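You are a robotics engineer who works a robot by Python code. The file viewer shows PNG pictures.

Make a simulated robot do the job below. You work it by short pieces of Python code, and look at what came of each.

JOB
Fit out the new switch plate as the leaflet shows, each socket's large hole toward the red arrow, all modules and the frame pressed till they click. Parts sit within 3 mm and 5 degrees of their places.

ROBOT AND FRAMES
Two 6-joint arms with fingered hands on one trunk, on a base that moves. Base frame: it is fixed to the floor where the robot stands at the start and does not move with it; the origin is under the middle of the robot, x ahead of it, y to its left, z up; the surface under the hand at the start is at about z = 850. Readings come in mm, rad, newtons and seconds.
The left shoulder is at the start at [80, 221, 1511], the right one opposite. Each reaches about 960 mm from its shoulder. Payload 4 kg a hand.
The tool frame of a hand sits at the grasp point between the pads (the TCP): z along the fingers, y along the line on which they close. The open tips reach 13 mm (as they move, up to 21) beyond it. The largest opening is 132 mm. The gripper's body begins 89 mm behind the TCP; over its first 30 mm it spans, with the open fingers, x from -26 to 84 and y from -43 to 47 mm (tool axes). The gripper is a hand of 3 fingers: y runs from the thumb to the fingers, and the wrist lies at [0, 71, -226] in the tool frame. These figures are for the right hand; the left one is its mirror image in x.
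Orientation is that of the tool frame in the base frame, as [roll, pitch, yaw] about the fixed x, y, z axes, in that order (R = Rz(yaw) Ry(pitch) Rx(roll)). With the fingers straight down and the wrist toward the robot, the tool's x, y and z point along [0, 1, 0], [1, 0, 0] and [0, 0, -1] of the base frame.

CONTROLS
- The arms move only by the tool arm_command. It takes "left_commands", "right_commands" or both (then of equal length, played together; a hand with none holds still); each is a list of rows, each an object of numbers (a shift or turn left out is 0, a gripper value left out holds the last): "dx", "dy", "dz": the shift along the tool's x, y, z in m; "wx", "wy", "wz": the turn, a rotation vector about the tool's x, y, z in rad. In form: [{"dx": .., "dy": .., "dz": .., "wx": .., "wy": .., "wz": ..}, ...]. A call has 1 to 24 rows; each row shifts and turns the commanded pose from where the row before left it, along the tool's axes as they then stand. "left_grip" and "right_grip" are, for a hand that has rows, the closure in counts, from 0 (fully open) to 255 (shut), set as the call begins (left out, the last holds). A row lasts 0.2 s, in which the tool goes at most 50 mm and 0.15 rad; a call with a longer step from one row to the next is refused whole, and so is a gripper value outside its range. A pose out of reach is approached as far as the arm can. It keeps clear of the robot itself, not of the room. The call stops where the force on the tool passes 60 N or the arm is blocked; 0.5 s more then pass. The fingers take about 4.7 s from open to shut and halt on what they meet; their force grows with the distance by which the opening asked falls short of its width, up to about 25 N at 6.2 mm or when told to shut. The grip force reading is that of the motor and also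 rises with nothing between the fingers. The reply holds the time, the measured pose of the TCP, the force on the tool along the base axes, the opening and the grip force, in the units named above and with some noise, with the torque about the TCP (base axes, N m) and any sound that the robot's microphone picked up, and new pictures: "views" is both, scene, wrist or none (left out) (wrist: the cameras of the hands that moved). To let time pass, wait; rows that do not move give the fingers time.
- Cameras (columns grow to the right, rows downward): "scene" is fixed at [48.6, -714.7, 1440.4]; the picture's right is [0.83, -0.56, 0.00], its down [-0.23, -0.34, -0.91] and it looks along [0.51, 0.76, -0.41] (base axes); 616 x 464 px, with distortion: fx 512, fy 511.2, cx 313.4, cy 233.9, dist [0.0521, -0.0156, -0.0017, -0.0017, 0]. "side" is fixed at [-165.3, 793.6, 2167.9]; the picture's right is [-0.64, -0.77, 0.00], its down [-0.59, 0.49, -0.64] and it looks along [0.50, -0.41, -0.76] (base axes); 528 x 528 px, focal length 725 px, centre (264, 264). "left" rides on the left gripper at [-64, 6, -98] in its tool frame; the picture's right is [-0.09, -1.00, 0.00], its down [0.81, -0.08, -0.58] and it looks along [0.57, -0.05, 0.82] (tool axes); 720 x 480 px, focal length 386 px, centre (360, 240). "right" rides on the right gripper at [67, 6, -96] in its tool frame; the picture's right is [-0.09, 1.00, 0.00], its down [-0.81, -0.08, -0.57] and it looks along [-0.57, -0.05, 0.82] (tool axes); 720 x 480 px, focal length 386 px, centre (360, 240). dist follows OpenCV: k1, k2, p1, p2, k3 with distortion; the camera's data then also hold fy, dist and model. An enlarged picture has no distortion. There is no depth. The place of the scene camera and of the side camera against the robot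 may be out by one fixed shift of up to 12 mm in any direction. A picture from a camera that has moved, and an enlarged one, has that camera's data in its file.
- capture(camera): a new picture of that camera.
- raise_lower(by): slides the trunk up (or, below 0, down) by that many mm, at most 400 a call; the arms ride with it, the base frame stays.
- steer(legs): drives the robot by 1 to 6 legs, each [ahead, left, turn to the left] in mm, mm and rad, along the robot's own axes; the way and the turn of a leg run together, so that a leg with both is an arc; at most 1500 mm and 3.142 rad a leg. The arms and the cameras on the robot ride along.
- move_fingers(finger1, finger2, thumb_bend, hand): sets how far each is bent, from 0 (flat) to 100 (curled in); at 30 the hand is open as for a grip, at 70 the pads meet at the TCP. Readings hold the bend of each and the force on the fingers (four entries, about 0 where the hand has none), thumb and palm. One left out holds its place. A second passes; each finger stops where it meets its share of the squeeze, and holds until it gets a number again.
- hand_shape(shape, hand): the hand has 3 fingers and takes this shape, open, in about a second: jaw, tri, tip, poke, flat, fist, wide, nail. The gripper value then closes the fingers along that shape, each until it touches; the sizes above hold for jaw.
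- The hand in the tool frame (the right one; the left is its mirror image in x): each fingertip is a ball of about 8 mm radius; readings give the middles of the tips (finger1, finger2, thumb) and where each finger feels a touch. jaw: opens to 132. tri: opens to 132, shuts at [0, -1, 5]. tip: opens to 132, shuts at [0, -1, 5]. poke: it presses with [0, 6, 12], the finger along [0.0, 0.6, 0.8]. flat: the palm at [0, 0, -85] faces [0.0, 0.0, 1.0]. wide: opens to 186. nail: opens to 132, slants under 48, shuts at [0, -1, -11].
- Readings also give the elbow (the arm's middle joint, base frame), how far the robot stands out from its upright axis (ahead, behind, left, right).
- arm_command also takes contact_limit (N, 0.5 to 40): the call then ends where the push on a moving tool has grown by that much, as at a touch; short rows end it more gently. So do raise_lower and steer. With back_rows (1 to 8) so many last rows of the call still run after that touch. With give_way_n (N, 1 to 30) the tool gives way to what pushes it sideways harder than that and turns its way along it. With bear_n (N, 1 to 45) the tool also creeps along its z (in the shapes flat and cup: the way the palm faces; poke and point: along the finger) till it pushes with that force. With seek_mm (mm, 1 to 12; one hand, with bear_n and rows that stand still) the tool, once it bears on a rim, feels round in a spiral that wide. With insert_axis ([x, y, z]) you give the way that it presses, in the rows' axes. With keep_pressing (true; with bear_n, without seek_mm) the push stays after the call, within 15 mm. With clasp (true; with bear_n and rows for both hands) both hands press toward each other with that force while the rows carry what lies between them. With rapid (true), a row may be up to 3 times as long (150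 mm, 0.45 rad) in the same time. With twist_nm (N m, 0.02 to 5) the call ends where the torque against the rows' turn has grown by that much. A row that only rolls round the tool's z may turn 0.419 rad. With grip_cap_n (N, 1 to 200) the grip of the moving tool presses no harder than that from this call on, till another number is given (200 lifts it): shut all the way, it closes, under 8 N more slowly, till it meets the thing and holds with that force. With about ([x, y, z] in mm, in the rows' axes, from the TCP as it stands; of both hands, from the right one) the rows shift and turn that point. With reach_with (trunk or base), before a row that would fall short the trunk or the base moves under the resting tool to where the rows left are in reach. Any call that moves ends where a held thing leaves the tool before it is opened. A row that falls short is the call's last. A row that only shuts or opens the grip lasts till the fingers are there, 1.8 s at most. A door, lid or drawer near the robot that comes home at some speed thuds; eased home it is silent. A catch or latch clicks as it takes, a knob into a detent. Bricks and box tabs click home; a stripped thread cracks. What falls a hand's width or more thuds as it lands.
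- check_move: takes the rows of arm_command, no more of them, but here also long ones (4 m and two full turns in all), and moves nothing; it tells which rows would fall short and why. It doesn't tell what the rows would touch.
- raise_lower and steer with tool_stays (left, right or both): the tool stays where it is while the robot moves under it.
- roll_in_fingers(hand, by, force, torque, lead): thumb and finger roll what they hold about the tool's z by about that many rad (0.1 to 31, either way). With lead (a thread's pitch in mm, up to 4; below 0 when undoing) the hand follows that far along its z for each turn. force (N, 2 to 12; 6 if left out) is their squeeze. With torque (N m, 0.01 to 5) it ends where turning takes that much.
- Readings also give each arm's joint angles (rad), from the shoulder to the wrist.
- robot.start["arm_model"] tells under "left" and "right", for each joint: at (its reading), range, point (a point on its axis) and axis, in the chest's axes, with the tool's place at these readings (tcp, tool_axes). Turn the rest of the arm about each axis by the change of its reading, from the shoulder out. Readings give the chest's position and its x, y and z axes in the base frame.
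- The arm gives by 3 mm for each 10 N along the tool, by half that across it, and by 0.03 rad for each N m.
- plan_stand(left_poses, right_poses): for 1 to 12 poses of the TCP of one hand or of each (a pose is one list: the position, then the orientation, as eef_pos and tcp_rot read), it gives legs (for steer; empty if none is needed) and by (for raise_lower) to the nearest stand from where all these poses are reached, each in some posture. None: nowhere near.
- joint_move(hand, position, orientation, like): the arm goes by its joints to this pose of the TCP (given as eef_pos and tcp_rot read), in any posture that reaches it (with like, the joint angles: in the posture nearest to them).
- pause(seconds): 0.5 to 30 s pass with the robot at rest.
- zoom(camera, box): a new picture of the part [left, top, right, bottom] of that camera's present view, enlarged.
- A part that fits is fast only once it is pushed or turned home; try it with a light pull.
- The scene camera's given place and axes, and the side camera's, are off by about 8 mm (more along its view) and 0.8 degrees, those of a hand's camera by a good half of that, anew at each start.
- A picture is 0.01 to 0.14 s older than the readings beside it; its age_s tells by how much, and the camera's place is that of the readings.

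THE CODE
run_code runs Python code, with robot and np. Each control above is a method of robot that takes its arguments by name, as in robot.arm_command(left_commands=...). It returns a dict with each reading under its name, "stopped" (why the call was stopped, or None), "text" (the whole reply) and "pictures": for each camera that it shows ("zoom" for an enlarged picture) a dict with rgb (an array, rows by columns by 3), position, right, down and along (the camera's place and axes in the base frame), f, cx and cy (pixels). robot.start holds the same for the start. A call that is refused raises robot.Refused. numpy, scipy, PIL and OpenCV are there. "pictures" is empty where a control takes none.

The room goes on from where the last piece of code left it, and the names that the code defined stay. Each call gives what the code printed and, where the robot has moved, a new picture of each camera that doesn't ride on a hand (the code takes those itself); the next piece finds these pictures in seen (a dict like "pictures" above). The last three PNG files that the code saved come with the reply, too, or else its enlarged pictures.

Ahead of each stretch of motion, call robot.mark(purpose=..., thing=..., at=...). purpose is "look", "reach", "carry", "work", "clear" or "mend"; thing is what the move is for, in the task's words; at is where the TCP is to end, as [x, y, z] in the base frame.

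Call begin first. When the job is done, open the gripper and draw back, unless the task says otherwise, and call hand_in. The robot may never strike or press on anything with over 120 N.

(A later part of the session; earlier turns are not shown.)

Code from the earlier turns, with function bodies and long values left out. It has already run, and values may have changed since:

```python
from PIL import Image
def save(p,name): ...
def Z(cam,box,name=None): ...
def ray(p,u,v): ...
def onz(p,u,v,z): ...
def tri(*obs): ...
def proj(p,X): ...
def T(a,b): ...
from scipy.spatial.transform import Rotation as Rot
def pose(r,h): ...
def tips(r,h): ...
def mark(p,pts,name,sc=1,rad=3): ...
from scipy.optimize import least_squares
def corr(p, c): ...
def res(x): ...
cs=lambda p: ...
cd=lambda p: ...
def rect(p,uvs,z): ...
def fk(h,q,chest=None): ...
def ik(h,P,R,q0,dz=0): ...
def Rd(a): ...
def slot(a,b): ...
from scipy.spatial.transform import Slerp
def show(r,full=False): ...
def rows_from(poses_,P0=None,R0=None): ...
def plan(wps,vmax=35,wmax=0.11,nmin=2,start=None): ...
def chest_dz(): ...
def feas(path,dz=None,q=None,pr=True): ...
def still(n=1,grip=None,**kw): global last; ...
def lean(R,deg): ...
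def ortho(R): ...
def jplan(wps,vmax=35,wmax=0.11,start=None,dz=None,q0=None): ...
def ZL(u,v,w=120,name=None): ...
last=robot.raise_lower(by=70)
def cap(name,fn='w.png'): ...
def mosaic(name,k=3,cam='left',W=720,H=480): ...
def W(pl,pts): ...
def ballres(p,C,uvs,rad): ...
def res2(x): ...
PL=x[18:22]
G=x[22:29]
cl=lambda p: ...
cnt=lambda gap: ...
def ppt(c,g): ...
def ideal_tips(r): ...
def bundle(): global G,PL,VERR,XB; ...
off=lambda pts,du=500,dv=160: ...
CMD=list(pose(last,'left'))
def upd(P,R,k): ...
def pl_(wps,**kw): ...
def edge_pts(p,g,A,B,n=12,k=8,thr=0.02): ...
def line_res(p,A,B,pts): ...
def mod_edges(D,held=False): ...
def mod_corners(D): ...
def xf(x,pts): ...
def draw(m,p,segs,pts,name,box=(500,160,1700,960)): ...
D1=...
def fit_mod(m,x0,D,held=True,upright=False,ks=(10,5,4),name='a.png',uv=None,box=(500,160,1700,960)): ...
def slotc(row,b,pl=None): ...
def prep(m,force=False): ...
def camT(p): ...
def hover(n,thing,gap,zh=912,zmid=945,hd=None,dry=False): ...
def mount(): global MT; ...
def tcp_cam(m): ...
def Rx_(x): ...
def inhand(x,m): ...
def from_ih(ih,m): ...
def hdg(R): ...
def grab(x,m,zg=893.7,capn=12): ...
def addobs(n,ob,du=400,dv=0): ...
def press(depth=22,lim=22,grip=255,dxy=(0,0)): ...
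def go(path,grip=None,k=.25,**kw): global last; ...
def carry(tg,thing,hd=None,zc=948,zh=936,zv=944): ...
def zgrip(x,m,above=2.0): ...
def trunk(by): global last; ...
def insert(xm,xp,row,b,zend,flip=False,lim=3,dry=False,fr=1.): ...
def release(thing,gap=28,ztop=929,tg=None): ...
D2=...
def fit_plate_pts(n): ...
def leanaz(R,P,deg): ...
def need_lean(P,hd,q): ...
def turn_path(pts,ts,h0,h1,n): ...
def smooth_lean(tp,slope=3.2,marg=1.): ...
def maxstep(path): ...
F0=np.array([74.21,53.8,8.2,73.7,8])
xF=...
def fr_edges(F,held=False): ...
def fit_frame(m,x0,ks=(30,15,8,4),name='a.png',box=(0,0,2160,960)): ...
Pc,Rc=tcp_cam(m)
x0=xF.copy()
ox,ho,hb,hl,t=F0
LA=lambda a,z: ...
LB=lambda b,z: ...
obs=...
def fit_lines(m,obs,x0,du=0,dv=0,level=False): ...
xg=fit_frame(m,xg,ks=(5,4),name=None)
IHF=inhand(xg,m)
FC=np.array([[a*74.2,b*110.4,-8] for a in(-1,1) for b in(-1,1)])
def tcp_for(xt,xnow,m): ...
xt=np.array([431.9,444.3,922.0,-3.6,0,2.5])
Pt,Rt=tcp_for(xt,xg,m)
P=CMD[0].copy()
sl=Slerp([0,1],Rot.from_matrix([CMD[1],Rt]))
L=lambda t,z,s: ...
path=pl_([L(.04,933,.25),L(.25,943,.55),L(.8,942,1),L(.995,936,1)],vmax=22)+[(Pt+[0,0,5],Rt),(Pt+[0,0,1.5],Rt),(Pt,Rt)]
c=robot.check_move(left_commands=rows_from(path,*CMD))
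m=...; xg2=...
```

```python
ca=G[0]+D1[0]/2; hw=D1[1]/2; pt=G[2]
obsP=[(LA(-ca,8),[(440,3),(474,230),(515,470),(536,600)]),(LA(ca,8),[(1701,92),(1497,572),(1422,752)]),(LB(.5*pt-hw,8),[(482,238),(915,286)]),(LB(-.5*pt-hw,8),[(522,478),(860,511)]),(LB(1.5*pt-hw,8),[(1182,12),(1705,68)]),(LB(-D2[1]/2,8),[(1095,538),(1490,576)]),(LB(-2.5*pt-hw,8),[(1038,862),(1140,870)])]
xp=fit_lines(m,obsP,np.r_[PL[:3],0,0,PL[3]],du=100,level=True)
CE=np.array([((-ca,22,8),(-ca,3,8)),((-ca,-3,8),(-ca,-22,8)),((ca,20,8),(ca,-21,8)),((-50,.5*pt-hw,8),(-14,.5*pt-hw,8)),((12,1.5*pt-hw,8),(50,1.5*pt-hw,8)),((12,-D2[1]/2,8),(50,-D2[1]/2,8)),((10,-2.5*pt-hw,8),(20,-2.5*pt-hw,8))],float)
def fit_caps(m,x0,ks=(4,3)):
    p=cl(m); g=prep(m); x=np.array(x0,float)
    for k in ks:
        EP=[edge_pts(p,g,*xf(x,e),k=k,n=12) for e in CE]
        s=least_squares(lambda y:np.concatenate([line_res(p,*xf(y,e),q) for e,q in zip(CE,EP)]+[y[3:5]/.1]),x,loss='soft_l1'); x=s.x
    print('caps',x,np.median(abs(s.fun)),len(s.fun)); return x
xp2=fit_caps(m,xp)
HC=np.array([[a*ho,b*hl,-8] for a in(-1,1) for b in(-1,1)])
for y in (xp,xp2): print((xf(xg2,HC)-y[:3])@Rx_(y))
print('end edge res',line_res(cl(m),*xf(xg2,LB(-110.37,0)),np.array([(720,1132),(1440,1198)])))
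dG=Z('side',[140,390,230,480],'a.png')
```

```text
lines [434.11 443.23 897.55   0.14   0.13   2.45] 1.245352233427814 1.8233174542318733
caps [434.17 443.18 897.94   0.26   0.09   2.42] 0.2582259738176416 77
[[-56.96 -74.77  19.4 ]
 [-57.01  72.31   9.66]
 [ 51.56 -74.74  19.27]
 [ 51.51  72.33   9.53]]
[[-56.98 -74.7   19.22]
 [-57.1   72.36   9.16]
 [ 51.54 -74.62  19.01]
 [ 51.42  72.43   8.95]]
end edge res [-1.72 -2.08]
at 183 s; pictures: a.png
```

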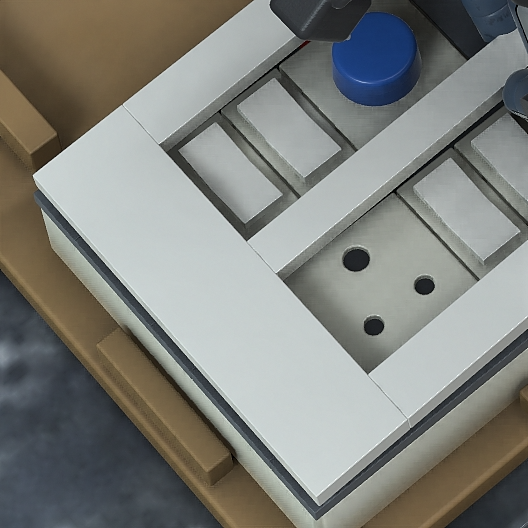

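```python
d=Rx_(xp)@[2.75,1.4,0]; d[2]=0; P=CMD[0].copy(); R=CMD[1]
go([(P+d*.6,R),(P+d,R)],k=0)
def measure(n):
    global m,xg2,xp2
    m=mosaic(n); xg2=fit_frame(m,from_ih(IHF,m),ks=(8,5,4),box=(100,0,2060,960)); xp2=fit_caps(m,xp2,ks=(12,6,4,3))
    draw(m,cl(m),[xf(xp2,e) for e in CE]+[xf(xg2,e) for e in fr_edges(F0)],[],'a.png',(100,0,2060,960))
    rel=(xf(xg2,HC)-xp2[:3])@Rx_(xp2); print(rel,rel.mean(0)); return rel
rel=measure('cF2')
```

```text
t 184.3 P [432.8 409.1 924.4] hd -178.02 zax [-53. -43.] F [-0.2, -0.2, -0.3] gap 12.7 gf 22.0 chest 1580.7 stop None
   > left joints allow a turn about the tool's z of: [1.745, -0.349]
   err [-0.65  0.12  0.86] [-2.  2.  2.]
frame [432.82 445.87 920.48  -3.66   0.32   2.47] 0.25970005081120623 120
caps [433.25 444.   898.23   0.85   0.07   2.41] 0.6681652174071241 77
[[-54.57 -71.94  20.29]
 [-54.77  75.     8.68]
 [ 53.95 -71.83  19.8 ]
 [ 53.75  75.11   8.2 ]] [-0.41  1.58 14.24]
at 184 s; pictures: scene, side, a.png
```

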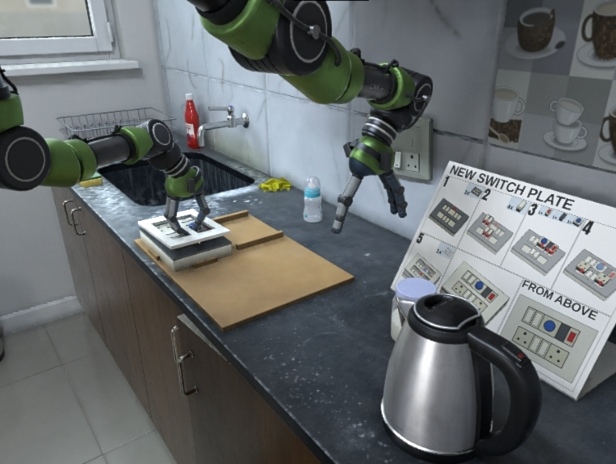

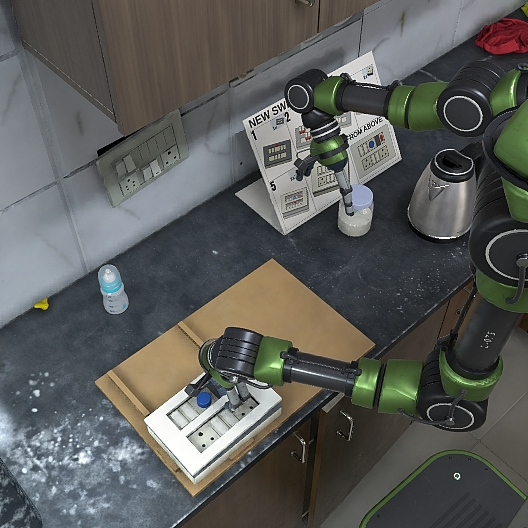

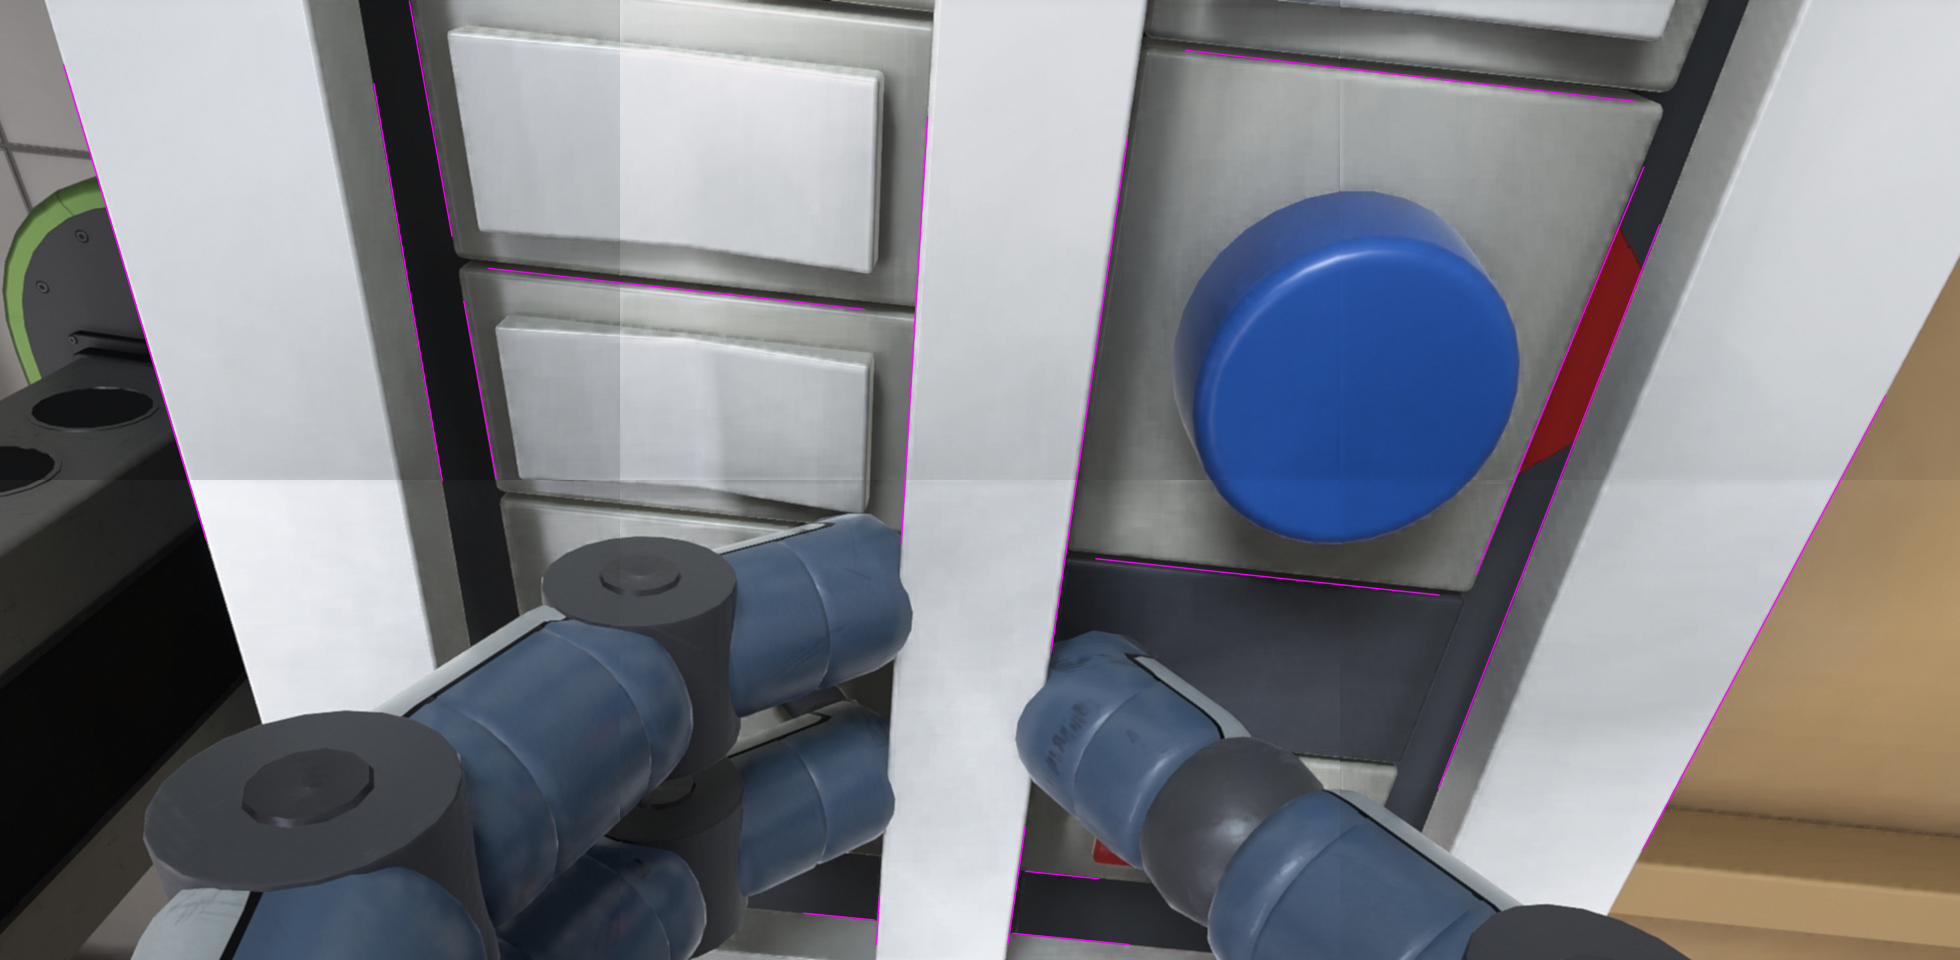

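```python
obsP=[(LA(-ca,8),[(410,3),(452,235),(497,478)]),(LA(ca,8),[(1643,168),(1478,573)]),(LB(.5*pt-hw,8),[(460,255),(914,304)]),(LB(1.5*pt-hw,8),[(1150,35),(1668,91)]),(LB(-D2[1]/2,8),[(1068,550),(1466,589)]),(LB(-2.5*pt-hw,8),[(1022,871),(1143,880)])]
xp=fit_lines(m,obsP,xp2,du=100,level=True); xp2=fit_caps(m,xp)
for y in (xp,xp2): rel=(xf(xg2,HC)-y[:3])@Rx_(y); print(rel,rel.mean(0))
```

```text
lines [433.25 444.83 898.18   0.22   0.07   2.5 ] 1.3161574222738315 2.3938186491132765
caps [433.21 444.73 898.25   0.24   0.06   2.51] 0.23173111982594383 75
[[-54.72 -72.9   19.54]
 [-54.68  74.16   9.56]
 [ 53.79 -72.97  19.06]
 [ 53.84  74.1    9.09]] [-0.44  0.6  14.31]
[[-54.68 -72.79  19.5 ]
 [-54.63  74.26   9.47]
 [ 53.84 -72.86  19.01]
 [ 53.88  74.2    8.99]] [-0.4   0.7  14.24]
at 184 s; pictures: none, as the robot has not moved
```

```python
P=CMD[0].copy(); R=CMD[1]; d=np.array([.45,-.5,0])
go([(P+d+[0,0,-.6],R),(P+d+[0,0,-2],R),(P+d+[0,0,-3.4],R),(P+d+[0,0,-4.6],R)],contact_limit=2.5,k=0)
m=mosaic('cF3'); xg2=fit_frame(m,from_ih(IHF,m),ks=(8,5,4),name=None); print(inhand(xg2,m)[0],np.degrees(Rot.from_matrix(IHF[1].T@inhand(xg2,m)[1]).as_rotvec()))
Image.fromarray(m['rgb'][0:960,100:2060]).save('a.png')
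dG=Z('side',[140,390,230,480],'b.png'); sG=Z('scene',[135,195,238,272],'c.png')
```

```text
t 185.9 P [434.5 407.3 920.4] hd -178.01 zax [-49. -42.] F [0.0, 0.6, -0.2] gap 13.2 gf 21.9 chest 1580.6 stop stopped in row 4 (left hand): the force on the tool changed by as much as was asked; the commanded pose now lies on the row's line, as far along as the tool got
   > left joints allow a turn about the tool's z of: [1.745, -0.349]
   > stopped in row 4 (left hand): the force on the tool changed by as much as was asked; the commanded pose now lies on the row's line, as far along as the tool got
   err [ 0.6  -1.18  0.  ] [-1. -2.  2.]
frame [434.56 445.85 918.51  -3.12   0.3    2.27] 0.26766290677839055 120
[-37.3   -1.82   0.71] [ 0.35  0.3  -0.28]
at 186 s; pictures: scene, side, a.png, b.png, c.png
```

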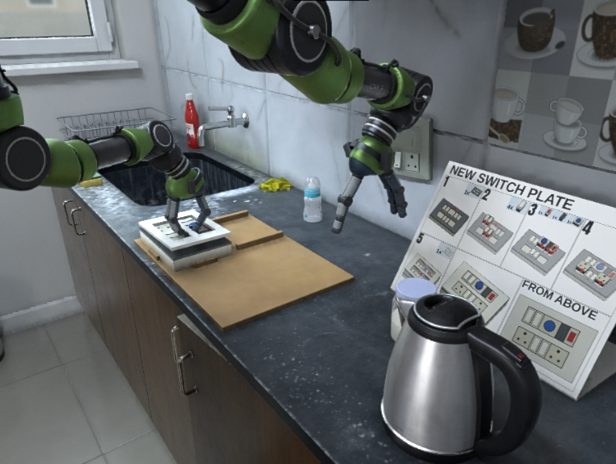

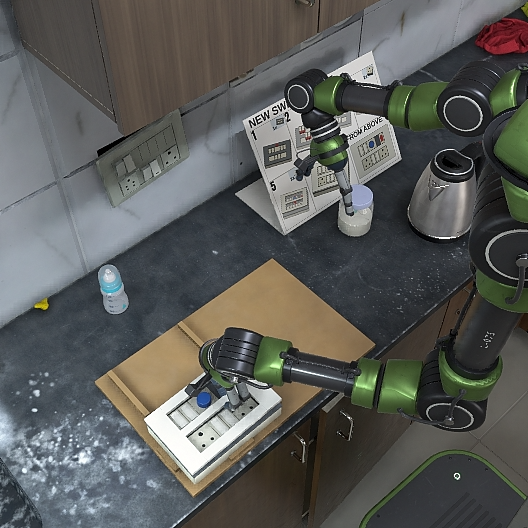

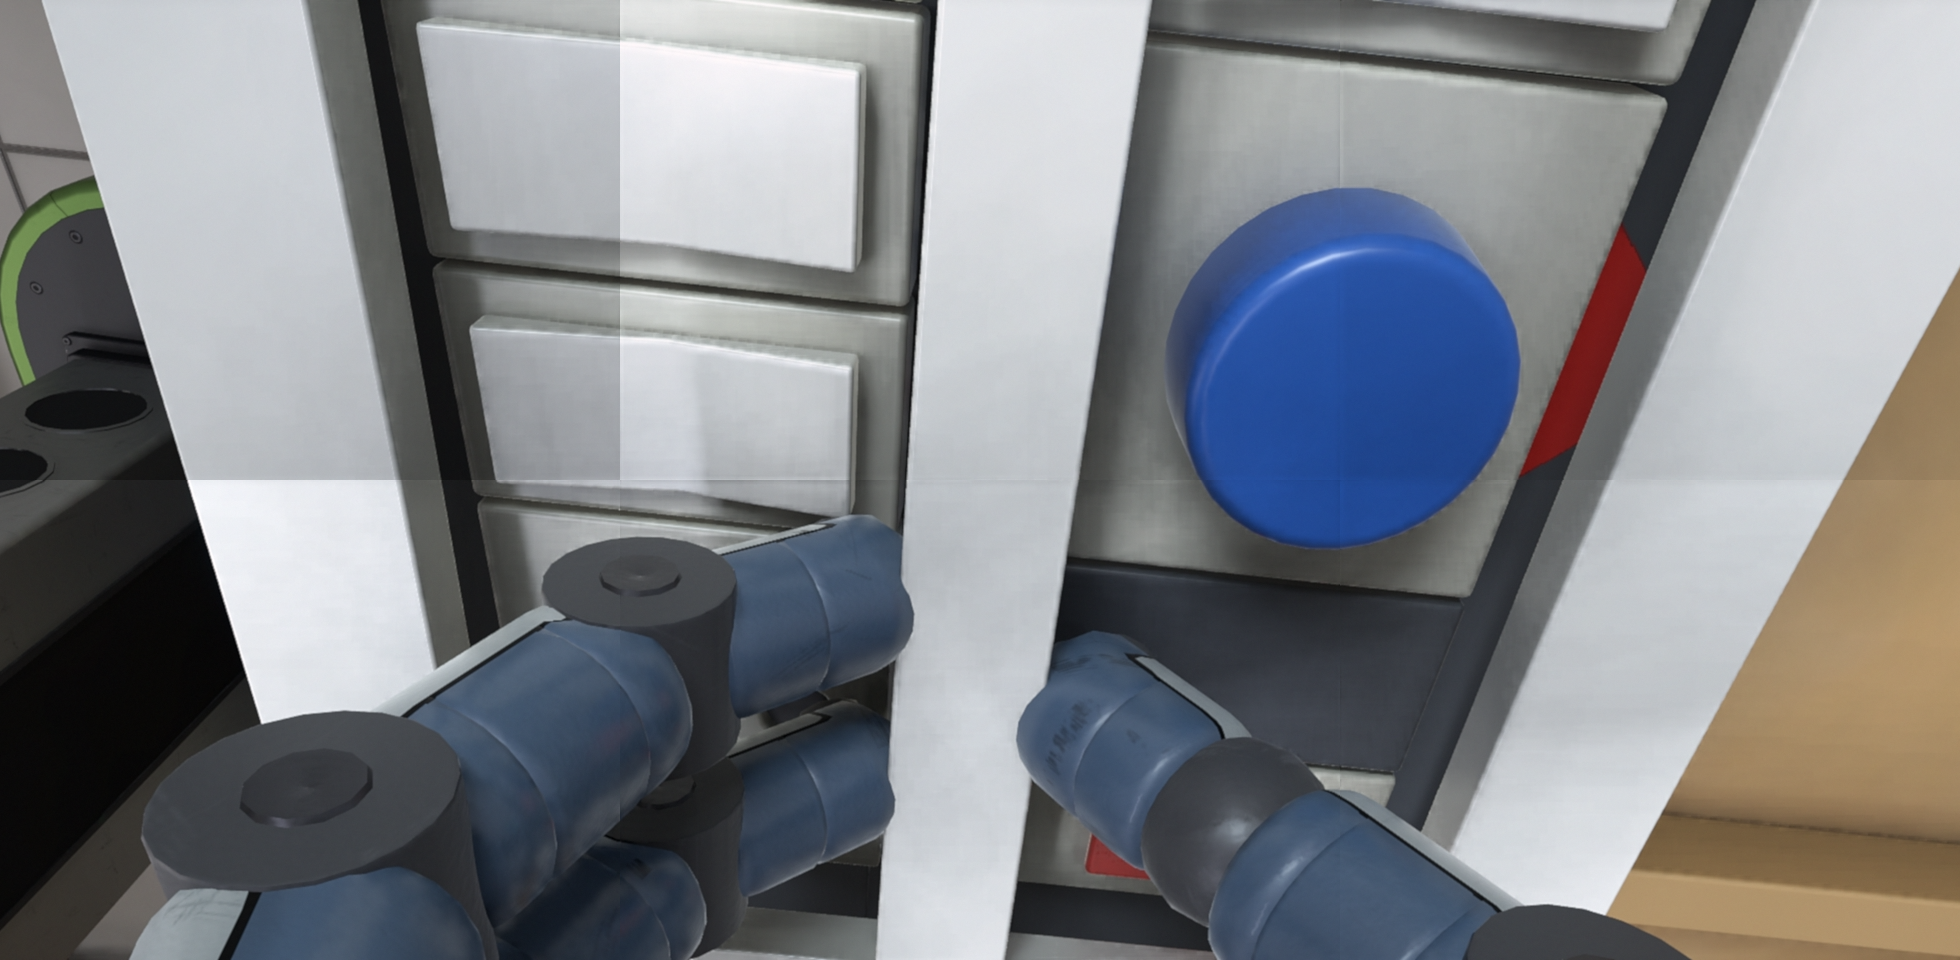

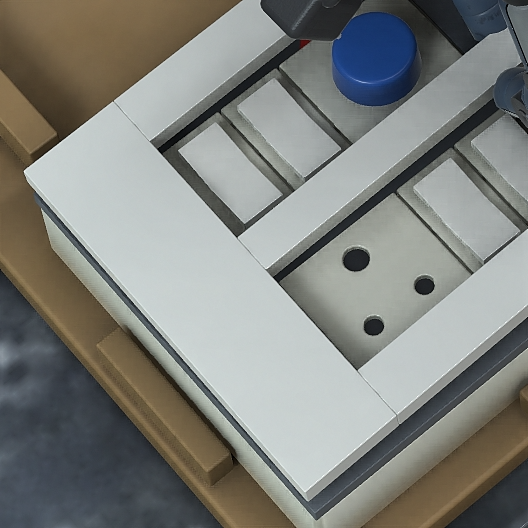

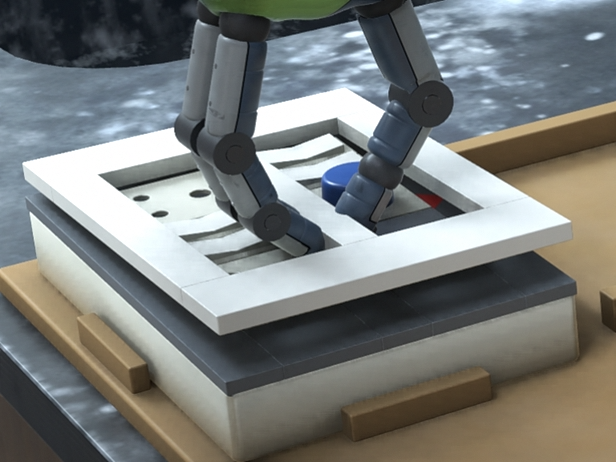

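```python
obsP=[(LA(-ca,8),[(381,3),(427,245),(473,485),(497,615)]),(LA(ca,8),[(1667,105),(1471,590)]),(LB(.5*pt-hw,8),[(437,256),(903,305)]),(LB(1.5*pt-hw,8),[(1150,31),(1672,84)]),(LB(-D2[1]/2,8),[(1068,558),(1464,597)]),(LB(-2.5*pt-hw,8),[(1018,881),(1150,891)])]
xp=fit_lines(m,obsP,xp2,du=100,level=True); xp2=fit_caps(m,xp)
for y in (xp,xp2): rel=(xf(xg2,HC)-y[:3])@Rx_(y); print(rel,rel.mean(0))
print(last['left_finger forces'],last['left_torque'])
```

```text
lines [433.53 445.44 898.47   0.19   0.05   2.49] 1.4786366433575944 3.4544648392297015
caps [433.64 445.48 898.72   0.31   0.12   2.38] 0.2502951397447216 81
[[-53.55 -73.39  16.54]
 [-52.99  73.76   8.04]
 [ 54.97 -73.82  16.06]
 [ 55.52  73.33   7.56]] [ 0.99 -0.03 12.05]
[[-53.53 -73.5   16.38]
 [-53.26  73.64   7.56]
 [ 54.99 -73.72  16.04]
 [ 55.26  73.42   7.22]] [ 0.86 -0.04 11.8 ]
[10.7, 10.4, 0.1, 0.0, 21.9, 0.1] [-0.02, 0.05, -0.05]
at 186 s; pictures: none, as the robot has not moved
```

```python
P=CMD[0].copy(); R=CMD[1]
go([(P+[-.7,0,0],R),(P+[-1.1,0,-.3],R),(P+[-1.1,0,-.9],R)],k=0)
m=mosaic('cF4'); xg2=fit_frame(m,from_ih(IHF,m),ks=(10,5,4),name=None); print(inhand(xg2,m)[0],np.degrees(Rot.from_matrix(IHF[1].T@inhand(xg2,m)[1]).as_rotvec()))
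Image.fromarray(m['rgb'][0:960,100:2060]).save('a.png')
dG=Z('side',[140,390,230,480],'b.png'); sG=Z('scene',[135,195,238,272],'c.png')
```

```text
t 186.6 P [433.8 407.2 920.5] hd -178.01 zax [-49. -42.] F [1.0, -0.3, 1.7] gap 13.2 gf 22.1 chest 1580.7 stop None
   > left joints allow a turn about the tool's z of: [1.745, -0.349]
   err [ 0.91 -1.1   1.  ] [-1. -2.  2.]
frame [434.57 445.28 917.98  -3.15   0.44   2.25] 0.24897178866887565 120
[-37.33  -1.86   0.72] [ 0.32  0.35 -0.29]
at 187 s; pictures: scene, side, a.png, b.png, c.png
```

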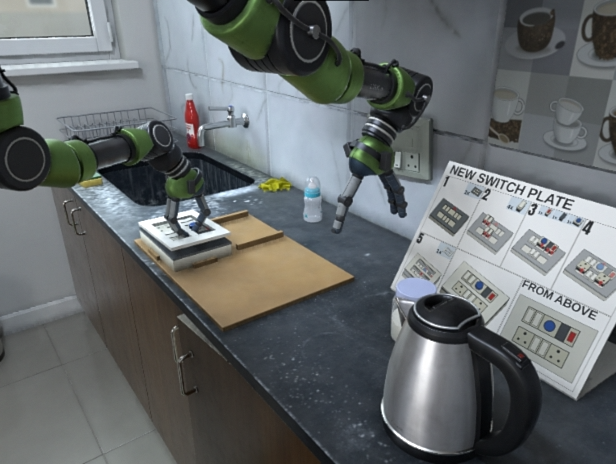

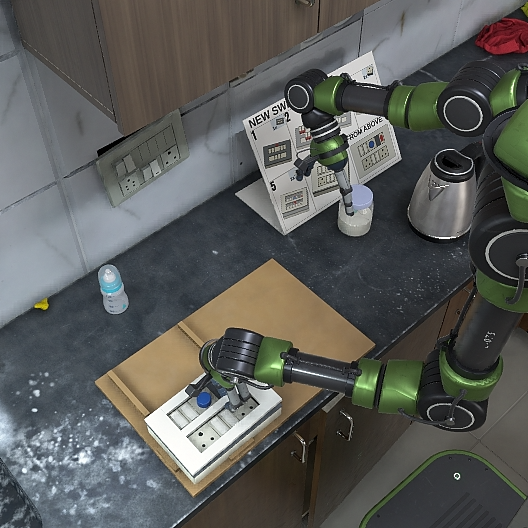

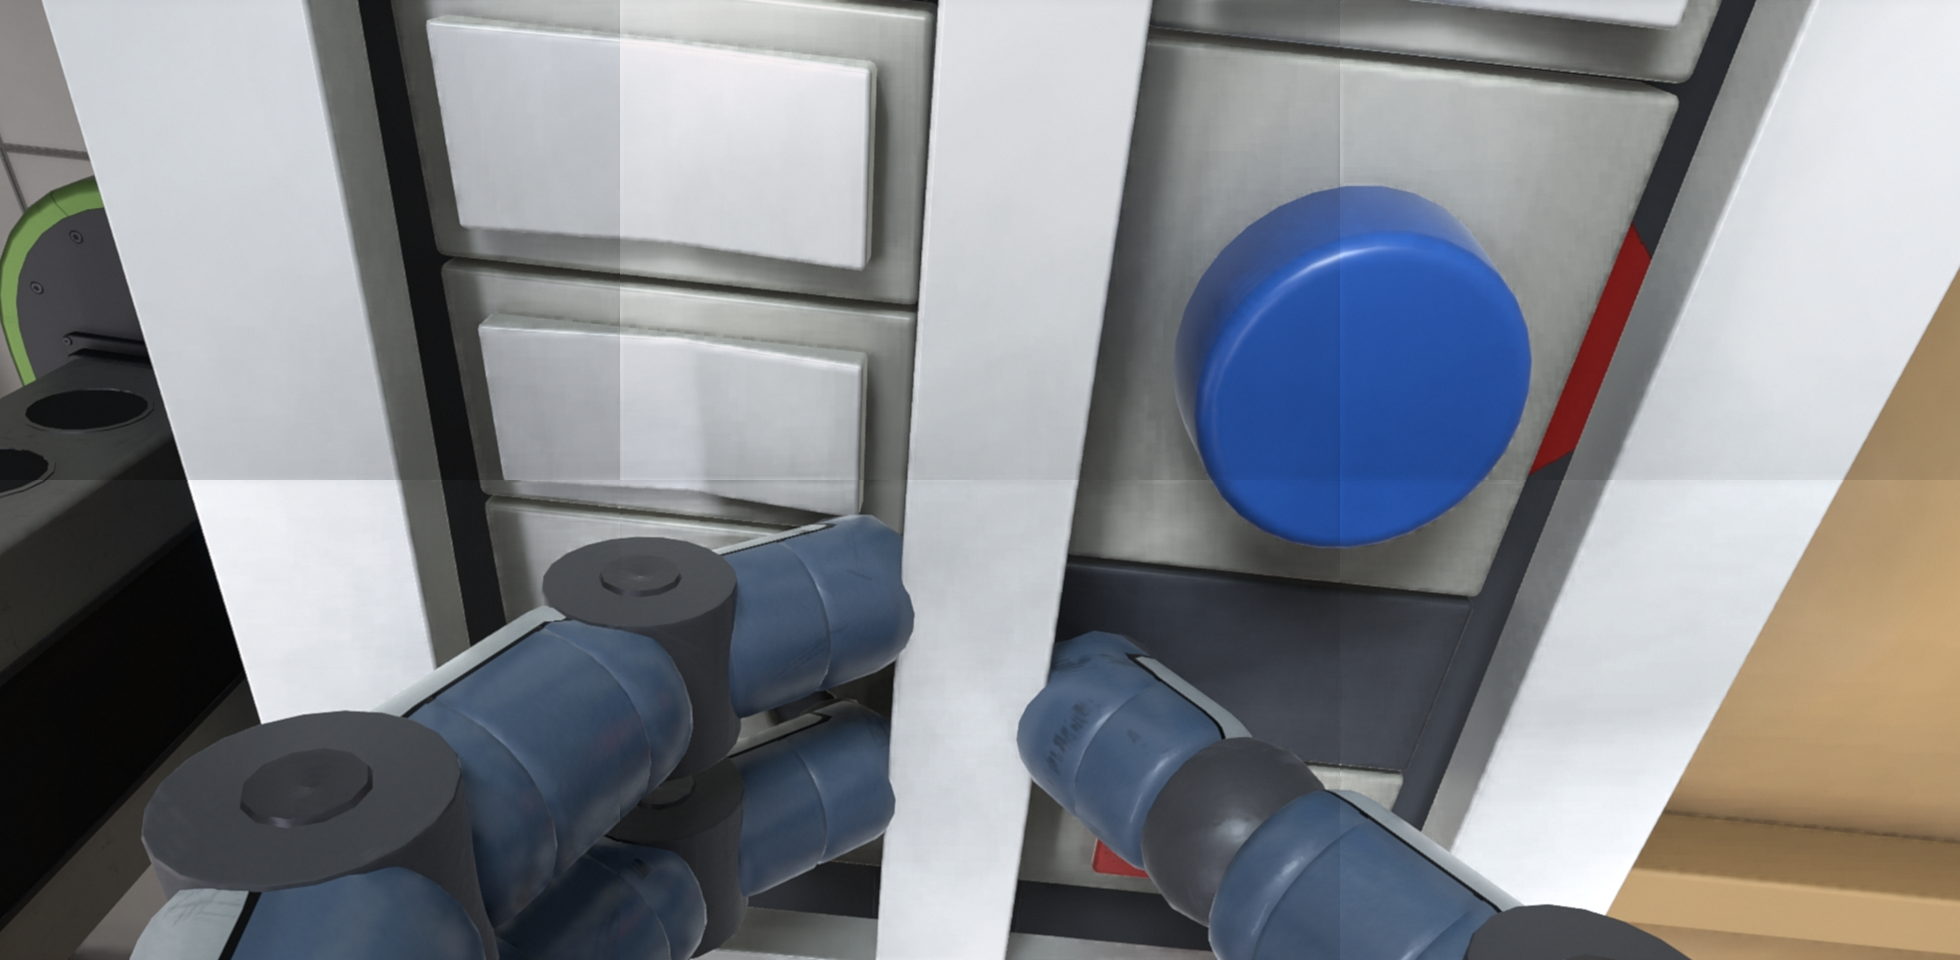

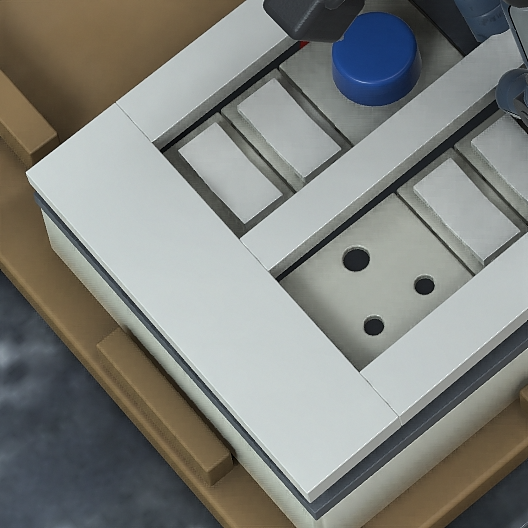

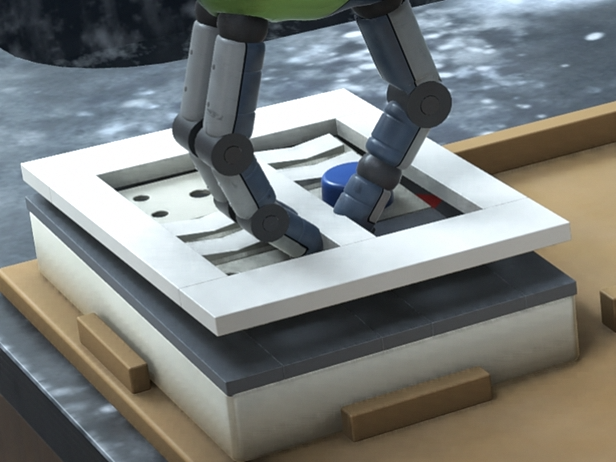

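```python
P=CMD[0].copy(); R=CMD[1]
go([(P+[0,.2,.3],R),(P+[0,.2,.8],R),(P+[0,.2,1.5],R)],grip=cnt(21),k=0)
m=mosaic('rF'); Image.fromarray(m['rgb'][0:960,100:2060]).save('a.png')
dG=Z('side',[140,350,290,500],'b.png'); sG=Z('scene',[135,200,238,277],'c.png')
```

```text
t 188.4 P [433.1 408.4 921.2] hd -178.01 zax [-49. -42.] F [0.3, -0.6, 0.8] gap 20.9 gf 0.1 chest 1580.7 stop None
   > left joints allow a turn about the tool's z of: [1.745, -0.349]
   err [ 0.21 -0.1   0.2 ] [-1. -2.  2.]
at 188 s; pictures: scene, side, a.png, b.png, c.png
```

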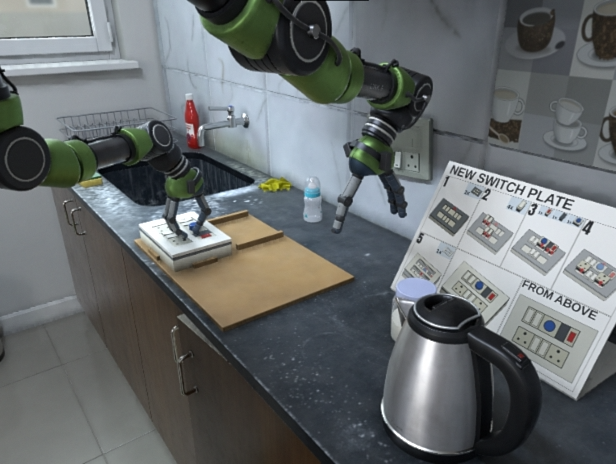

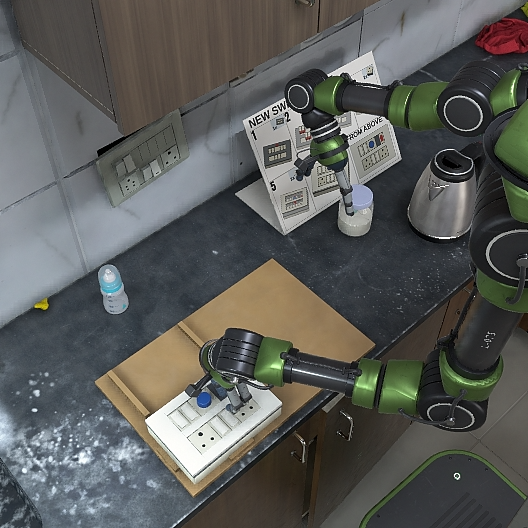

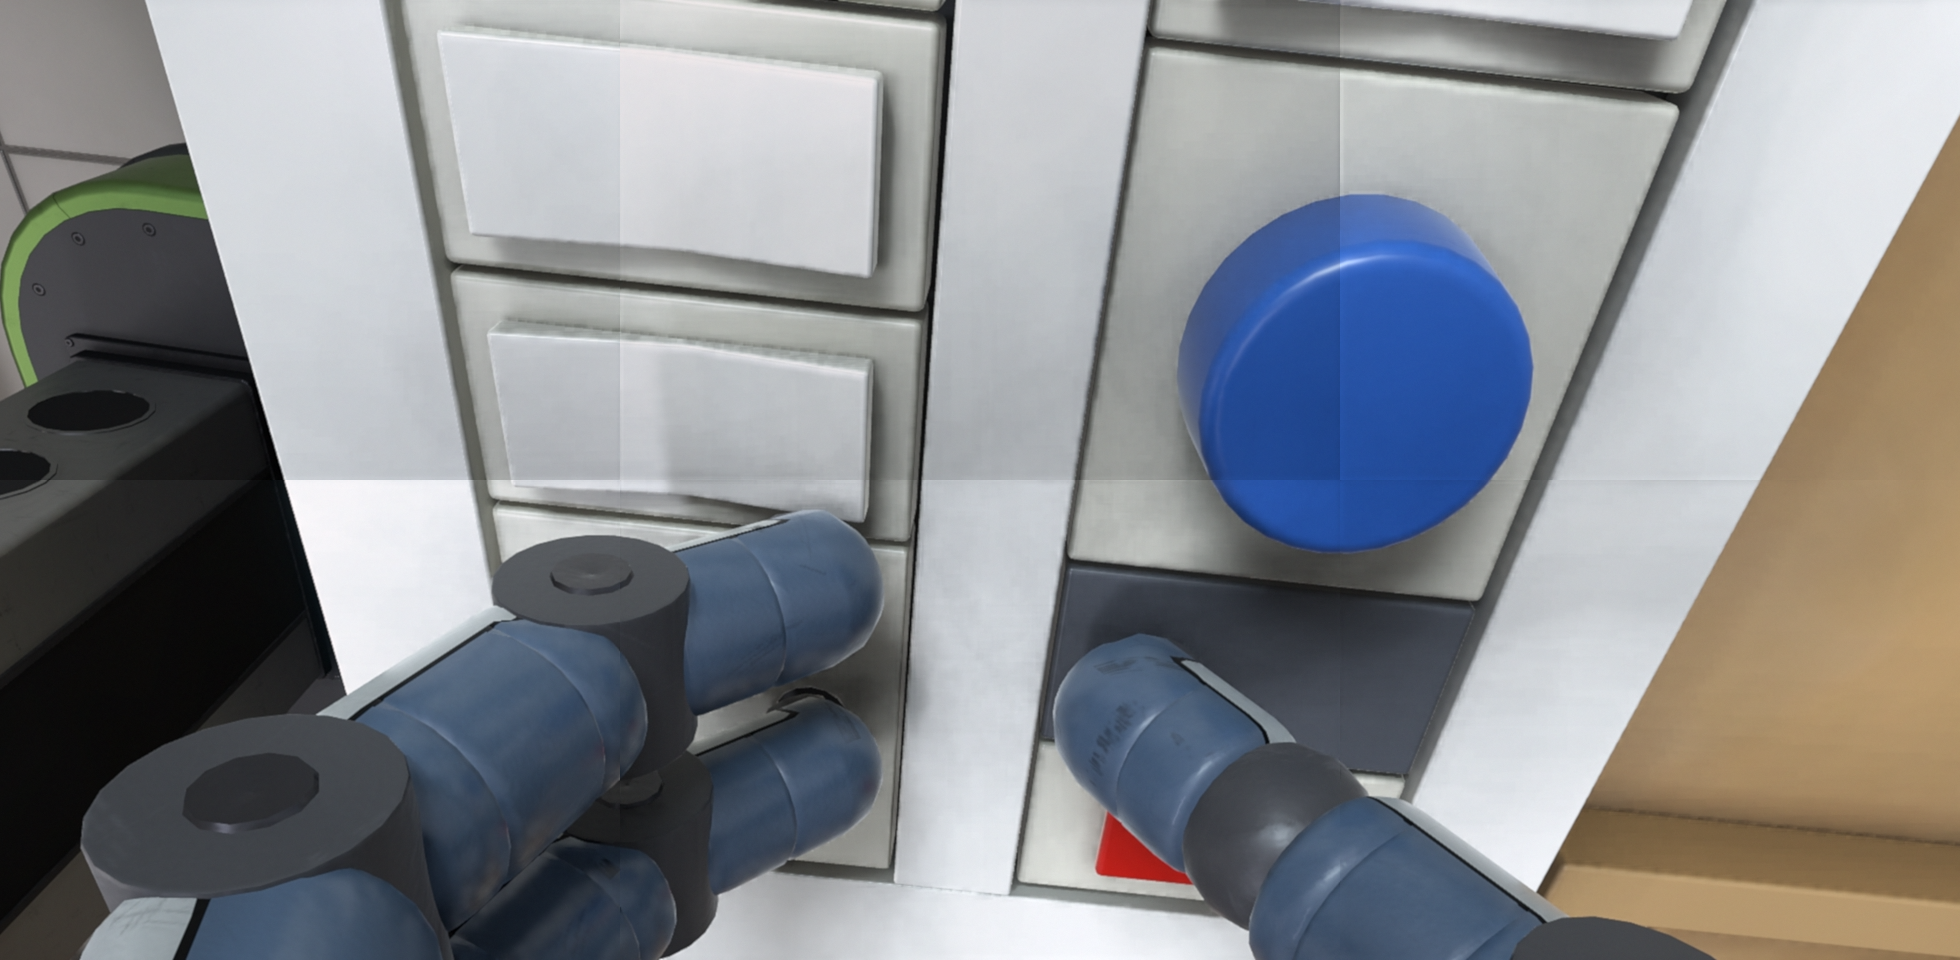

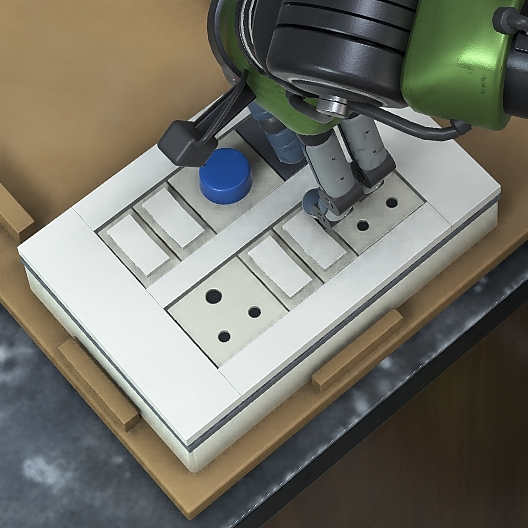

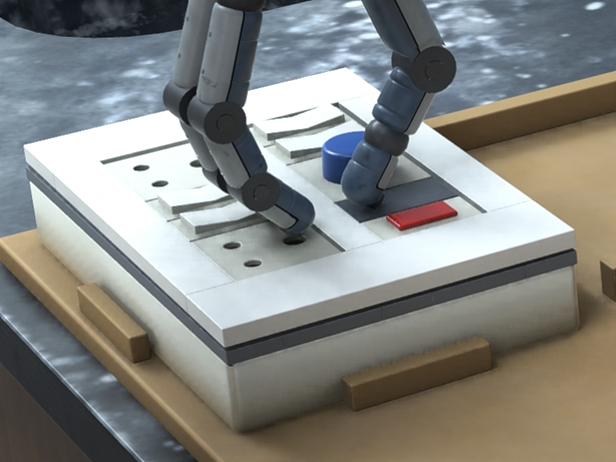

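```python
P=CMD[0].copy(); R2=Rd(182.5); sl=Slerp([0,1],Rot.from_matrix([CMD[1],R2]))
T_=np.array([P[0]-1.0+.8,P[1]+22,924.5])
robot.mark(purpose='work',thing='frame (press till it clicks)',at=[float(T_[0]),float(T_[1]),919])
go([(np.r_[(P+(T_-P)*t)[:2],z],sl(s).as_matrix()) for t,z,s in [(0,925.5,.1),(.1,928,.35),(.35,929,.6),(.7,929,.85),(.93,927.5,1),(1,924.5,1)]],grip=255,grip_cap_n=12)
print(last['left_fingertips'])
Z('left',[240,80,600,320],'a.png')
ok=press(depth=30,grip=None,lim=30); print(ok)
dG=Z('side',[140,350,290,500],'b.png'); sG2=Z('scene',[135,200,238,277],'c.png')
```

```text
t 190.2 P [431.7 430.7 924.6] hd -177.32 zax [-7. -4.] F [0.4, -1.5, 0.3] gap 0.0 gf 2.8 chest 1580.7 stop None
   > left joints allow a turn about the tool's z of: [1.745, -0.349]
   err [-0.99  0.2   0.1 ] [-4.  7.  3.]
[[-12.0, 3.2, 4.9], [12.5, 3.3, 5.2], [0.6, -5.9, 3.2]]
t 192.6 P [435.8 432.7 918.9] hd -177.38 zax [-5. -0.] F [-2.5, -0.6, 5.6] gap 0.0 gf 11.7 chest 1579.2 stop stopped in row 10 (left hand): the force on the tool changed by as much as was asked; the commanded pose now lies on the row's line, as far along as the tool got
   > left joints allow a turn about the tool's z of: [1.92, -0.349]
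   > heard: snap
   > stopped in row 10 (left hand): the force on the tool changed by as much as was asked; the commanded pose now lies on the row's line, as far along as the tool got
   err [3.36 2.15 0.  ] [1. 3. 1.]
True
at 193 s; pictures: scene, side, a.png, b.png, c.png
```

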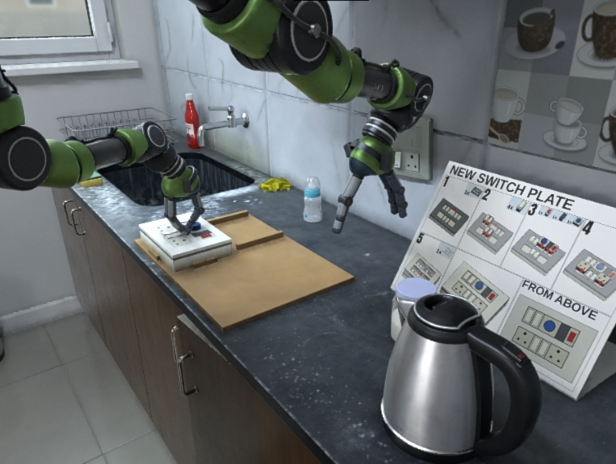

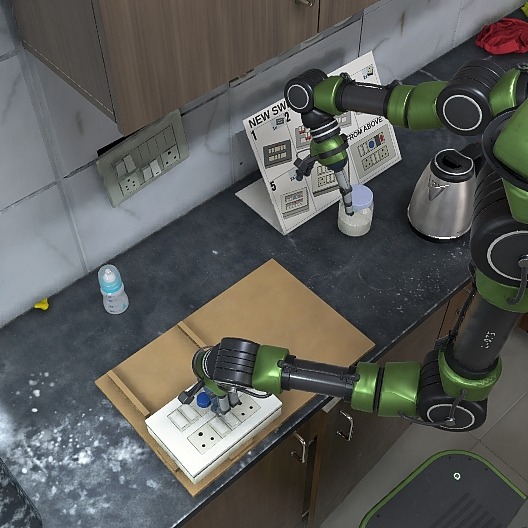

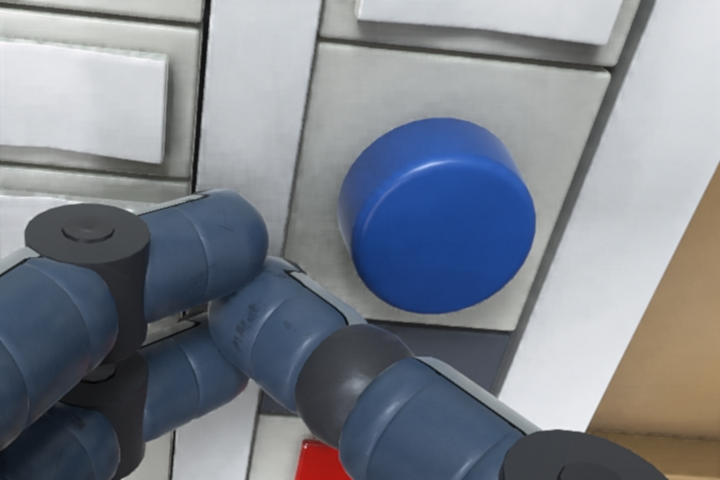

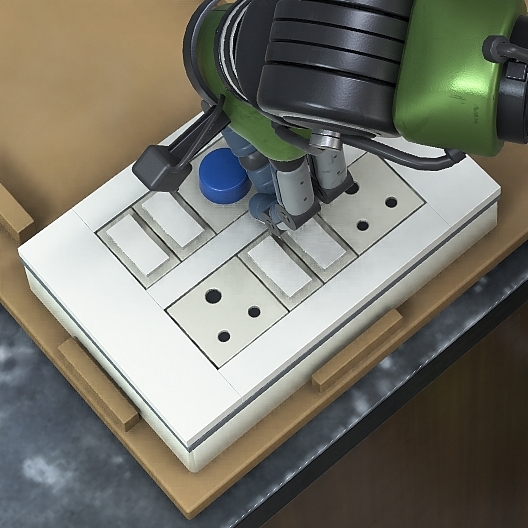

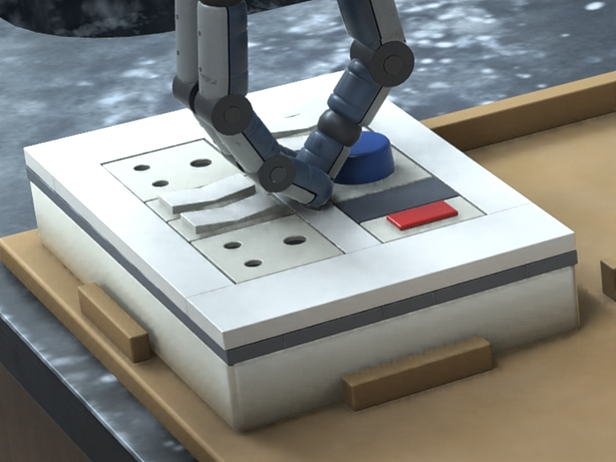

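```python
E=np.array([385,365,1040.])
robot.mark(purpose='clear',thing='finished switch plate',at=[float(v) for v in E])
P=CMD[0].copy(); R=CMD[1]
go([(P+[-1,-1,6],R),(P+[-3,-4,17],R),(P+[-6,-8,26],R)])
path=pl_([(E,Rd(165))],vmax=9)
print(len(path),feas(path,pr=False)); c=robot.check_move(left_commands=rows_from(path,*CMD)); print(c['text'])
go(path,grip=0)
if last['left_finger_gap']<125: still(1,grip=0)
dE=Z('side',[140,350,290,500],'a.png'); sE=Z('scene',[135,200,238,277],'b.png')
cap('end','c.png')
```

```text
t 193.8 P [427.6 422.6 943. ] hd -177.38 zax [-2. -2.] F [-0.4, 0.6, 0.0] gap 0.0 gf 2.6 chest 1580.2 stop None
   > left joints allow a turn about the tool's z of: [1.745, -0.349]
   err [ 0.65 -0.28 -1.9 ] [-1.  0.  1.]
16 (np.float64(2.8270725445536272e-11), array([ 0.6 , -0.24,  0.  ,  2.09,  0.52, -1.38,  2.3 ]))
every row is in reach
left fingertips at the last pose, as now bent (base frame): [[384.0, 377.0, 1034.0], [378.0, 354.0, 1034.0], [390.0, 363.0, 1035.0]]
t 197.3 P [ 384.3  364.4 1039.6] hd 165.03 zax [2. 2.] F [0.3, -0.2, -0.9] gap 131.9 gf 0.1 chest 1580.2 stop None
   > left joints allow a turn about the tool's z of: [0.873, -0.524]
   err [-0.7 -0.6 -0.4] [ 2. -2.  1.]
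at 197 s; pictures: scene, side, a.png, b.png, c.png
```

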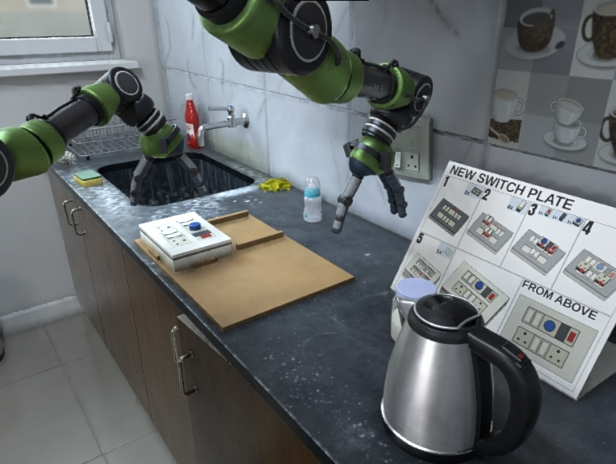

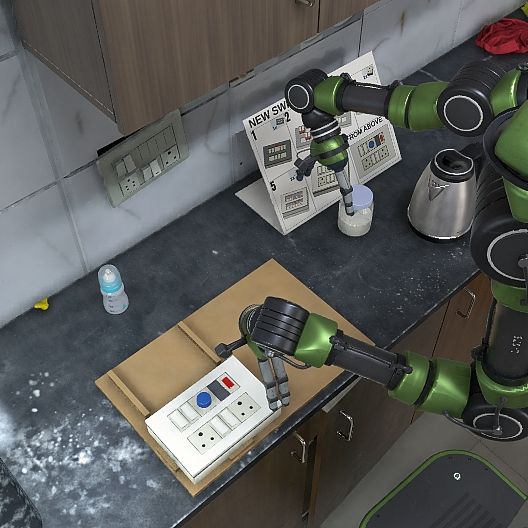

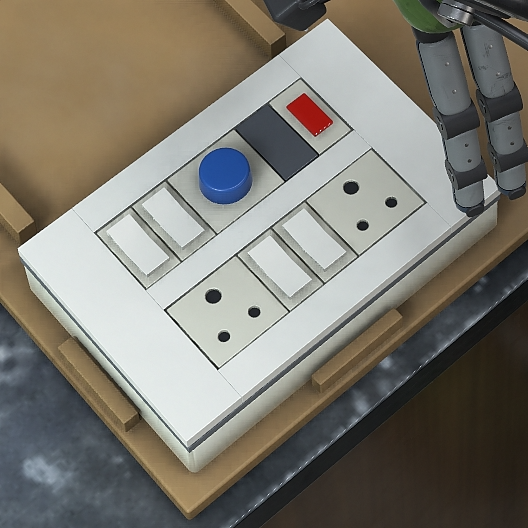

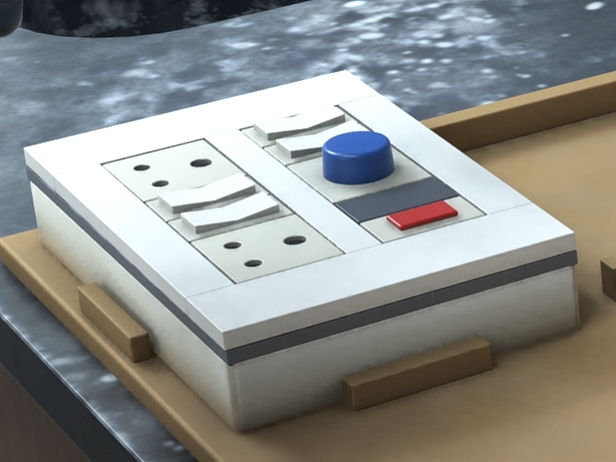

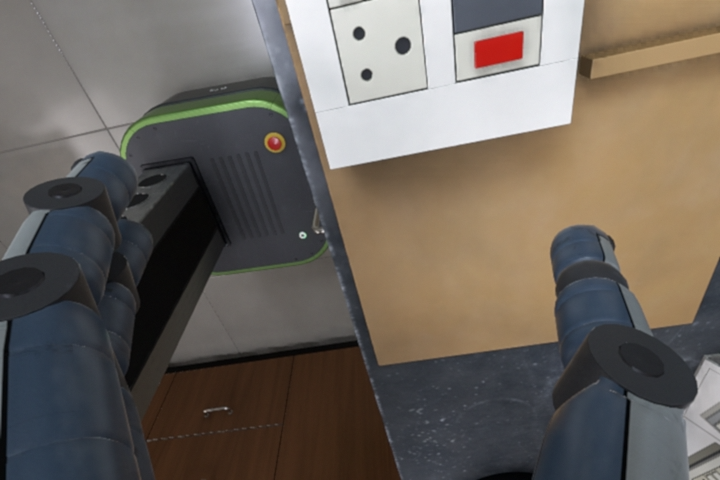

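Request:
hand_in()

```text
Handed in.
```

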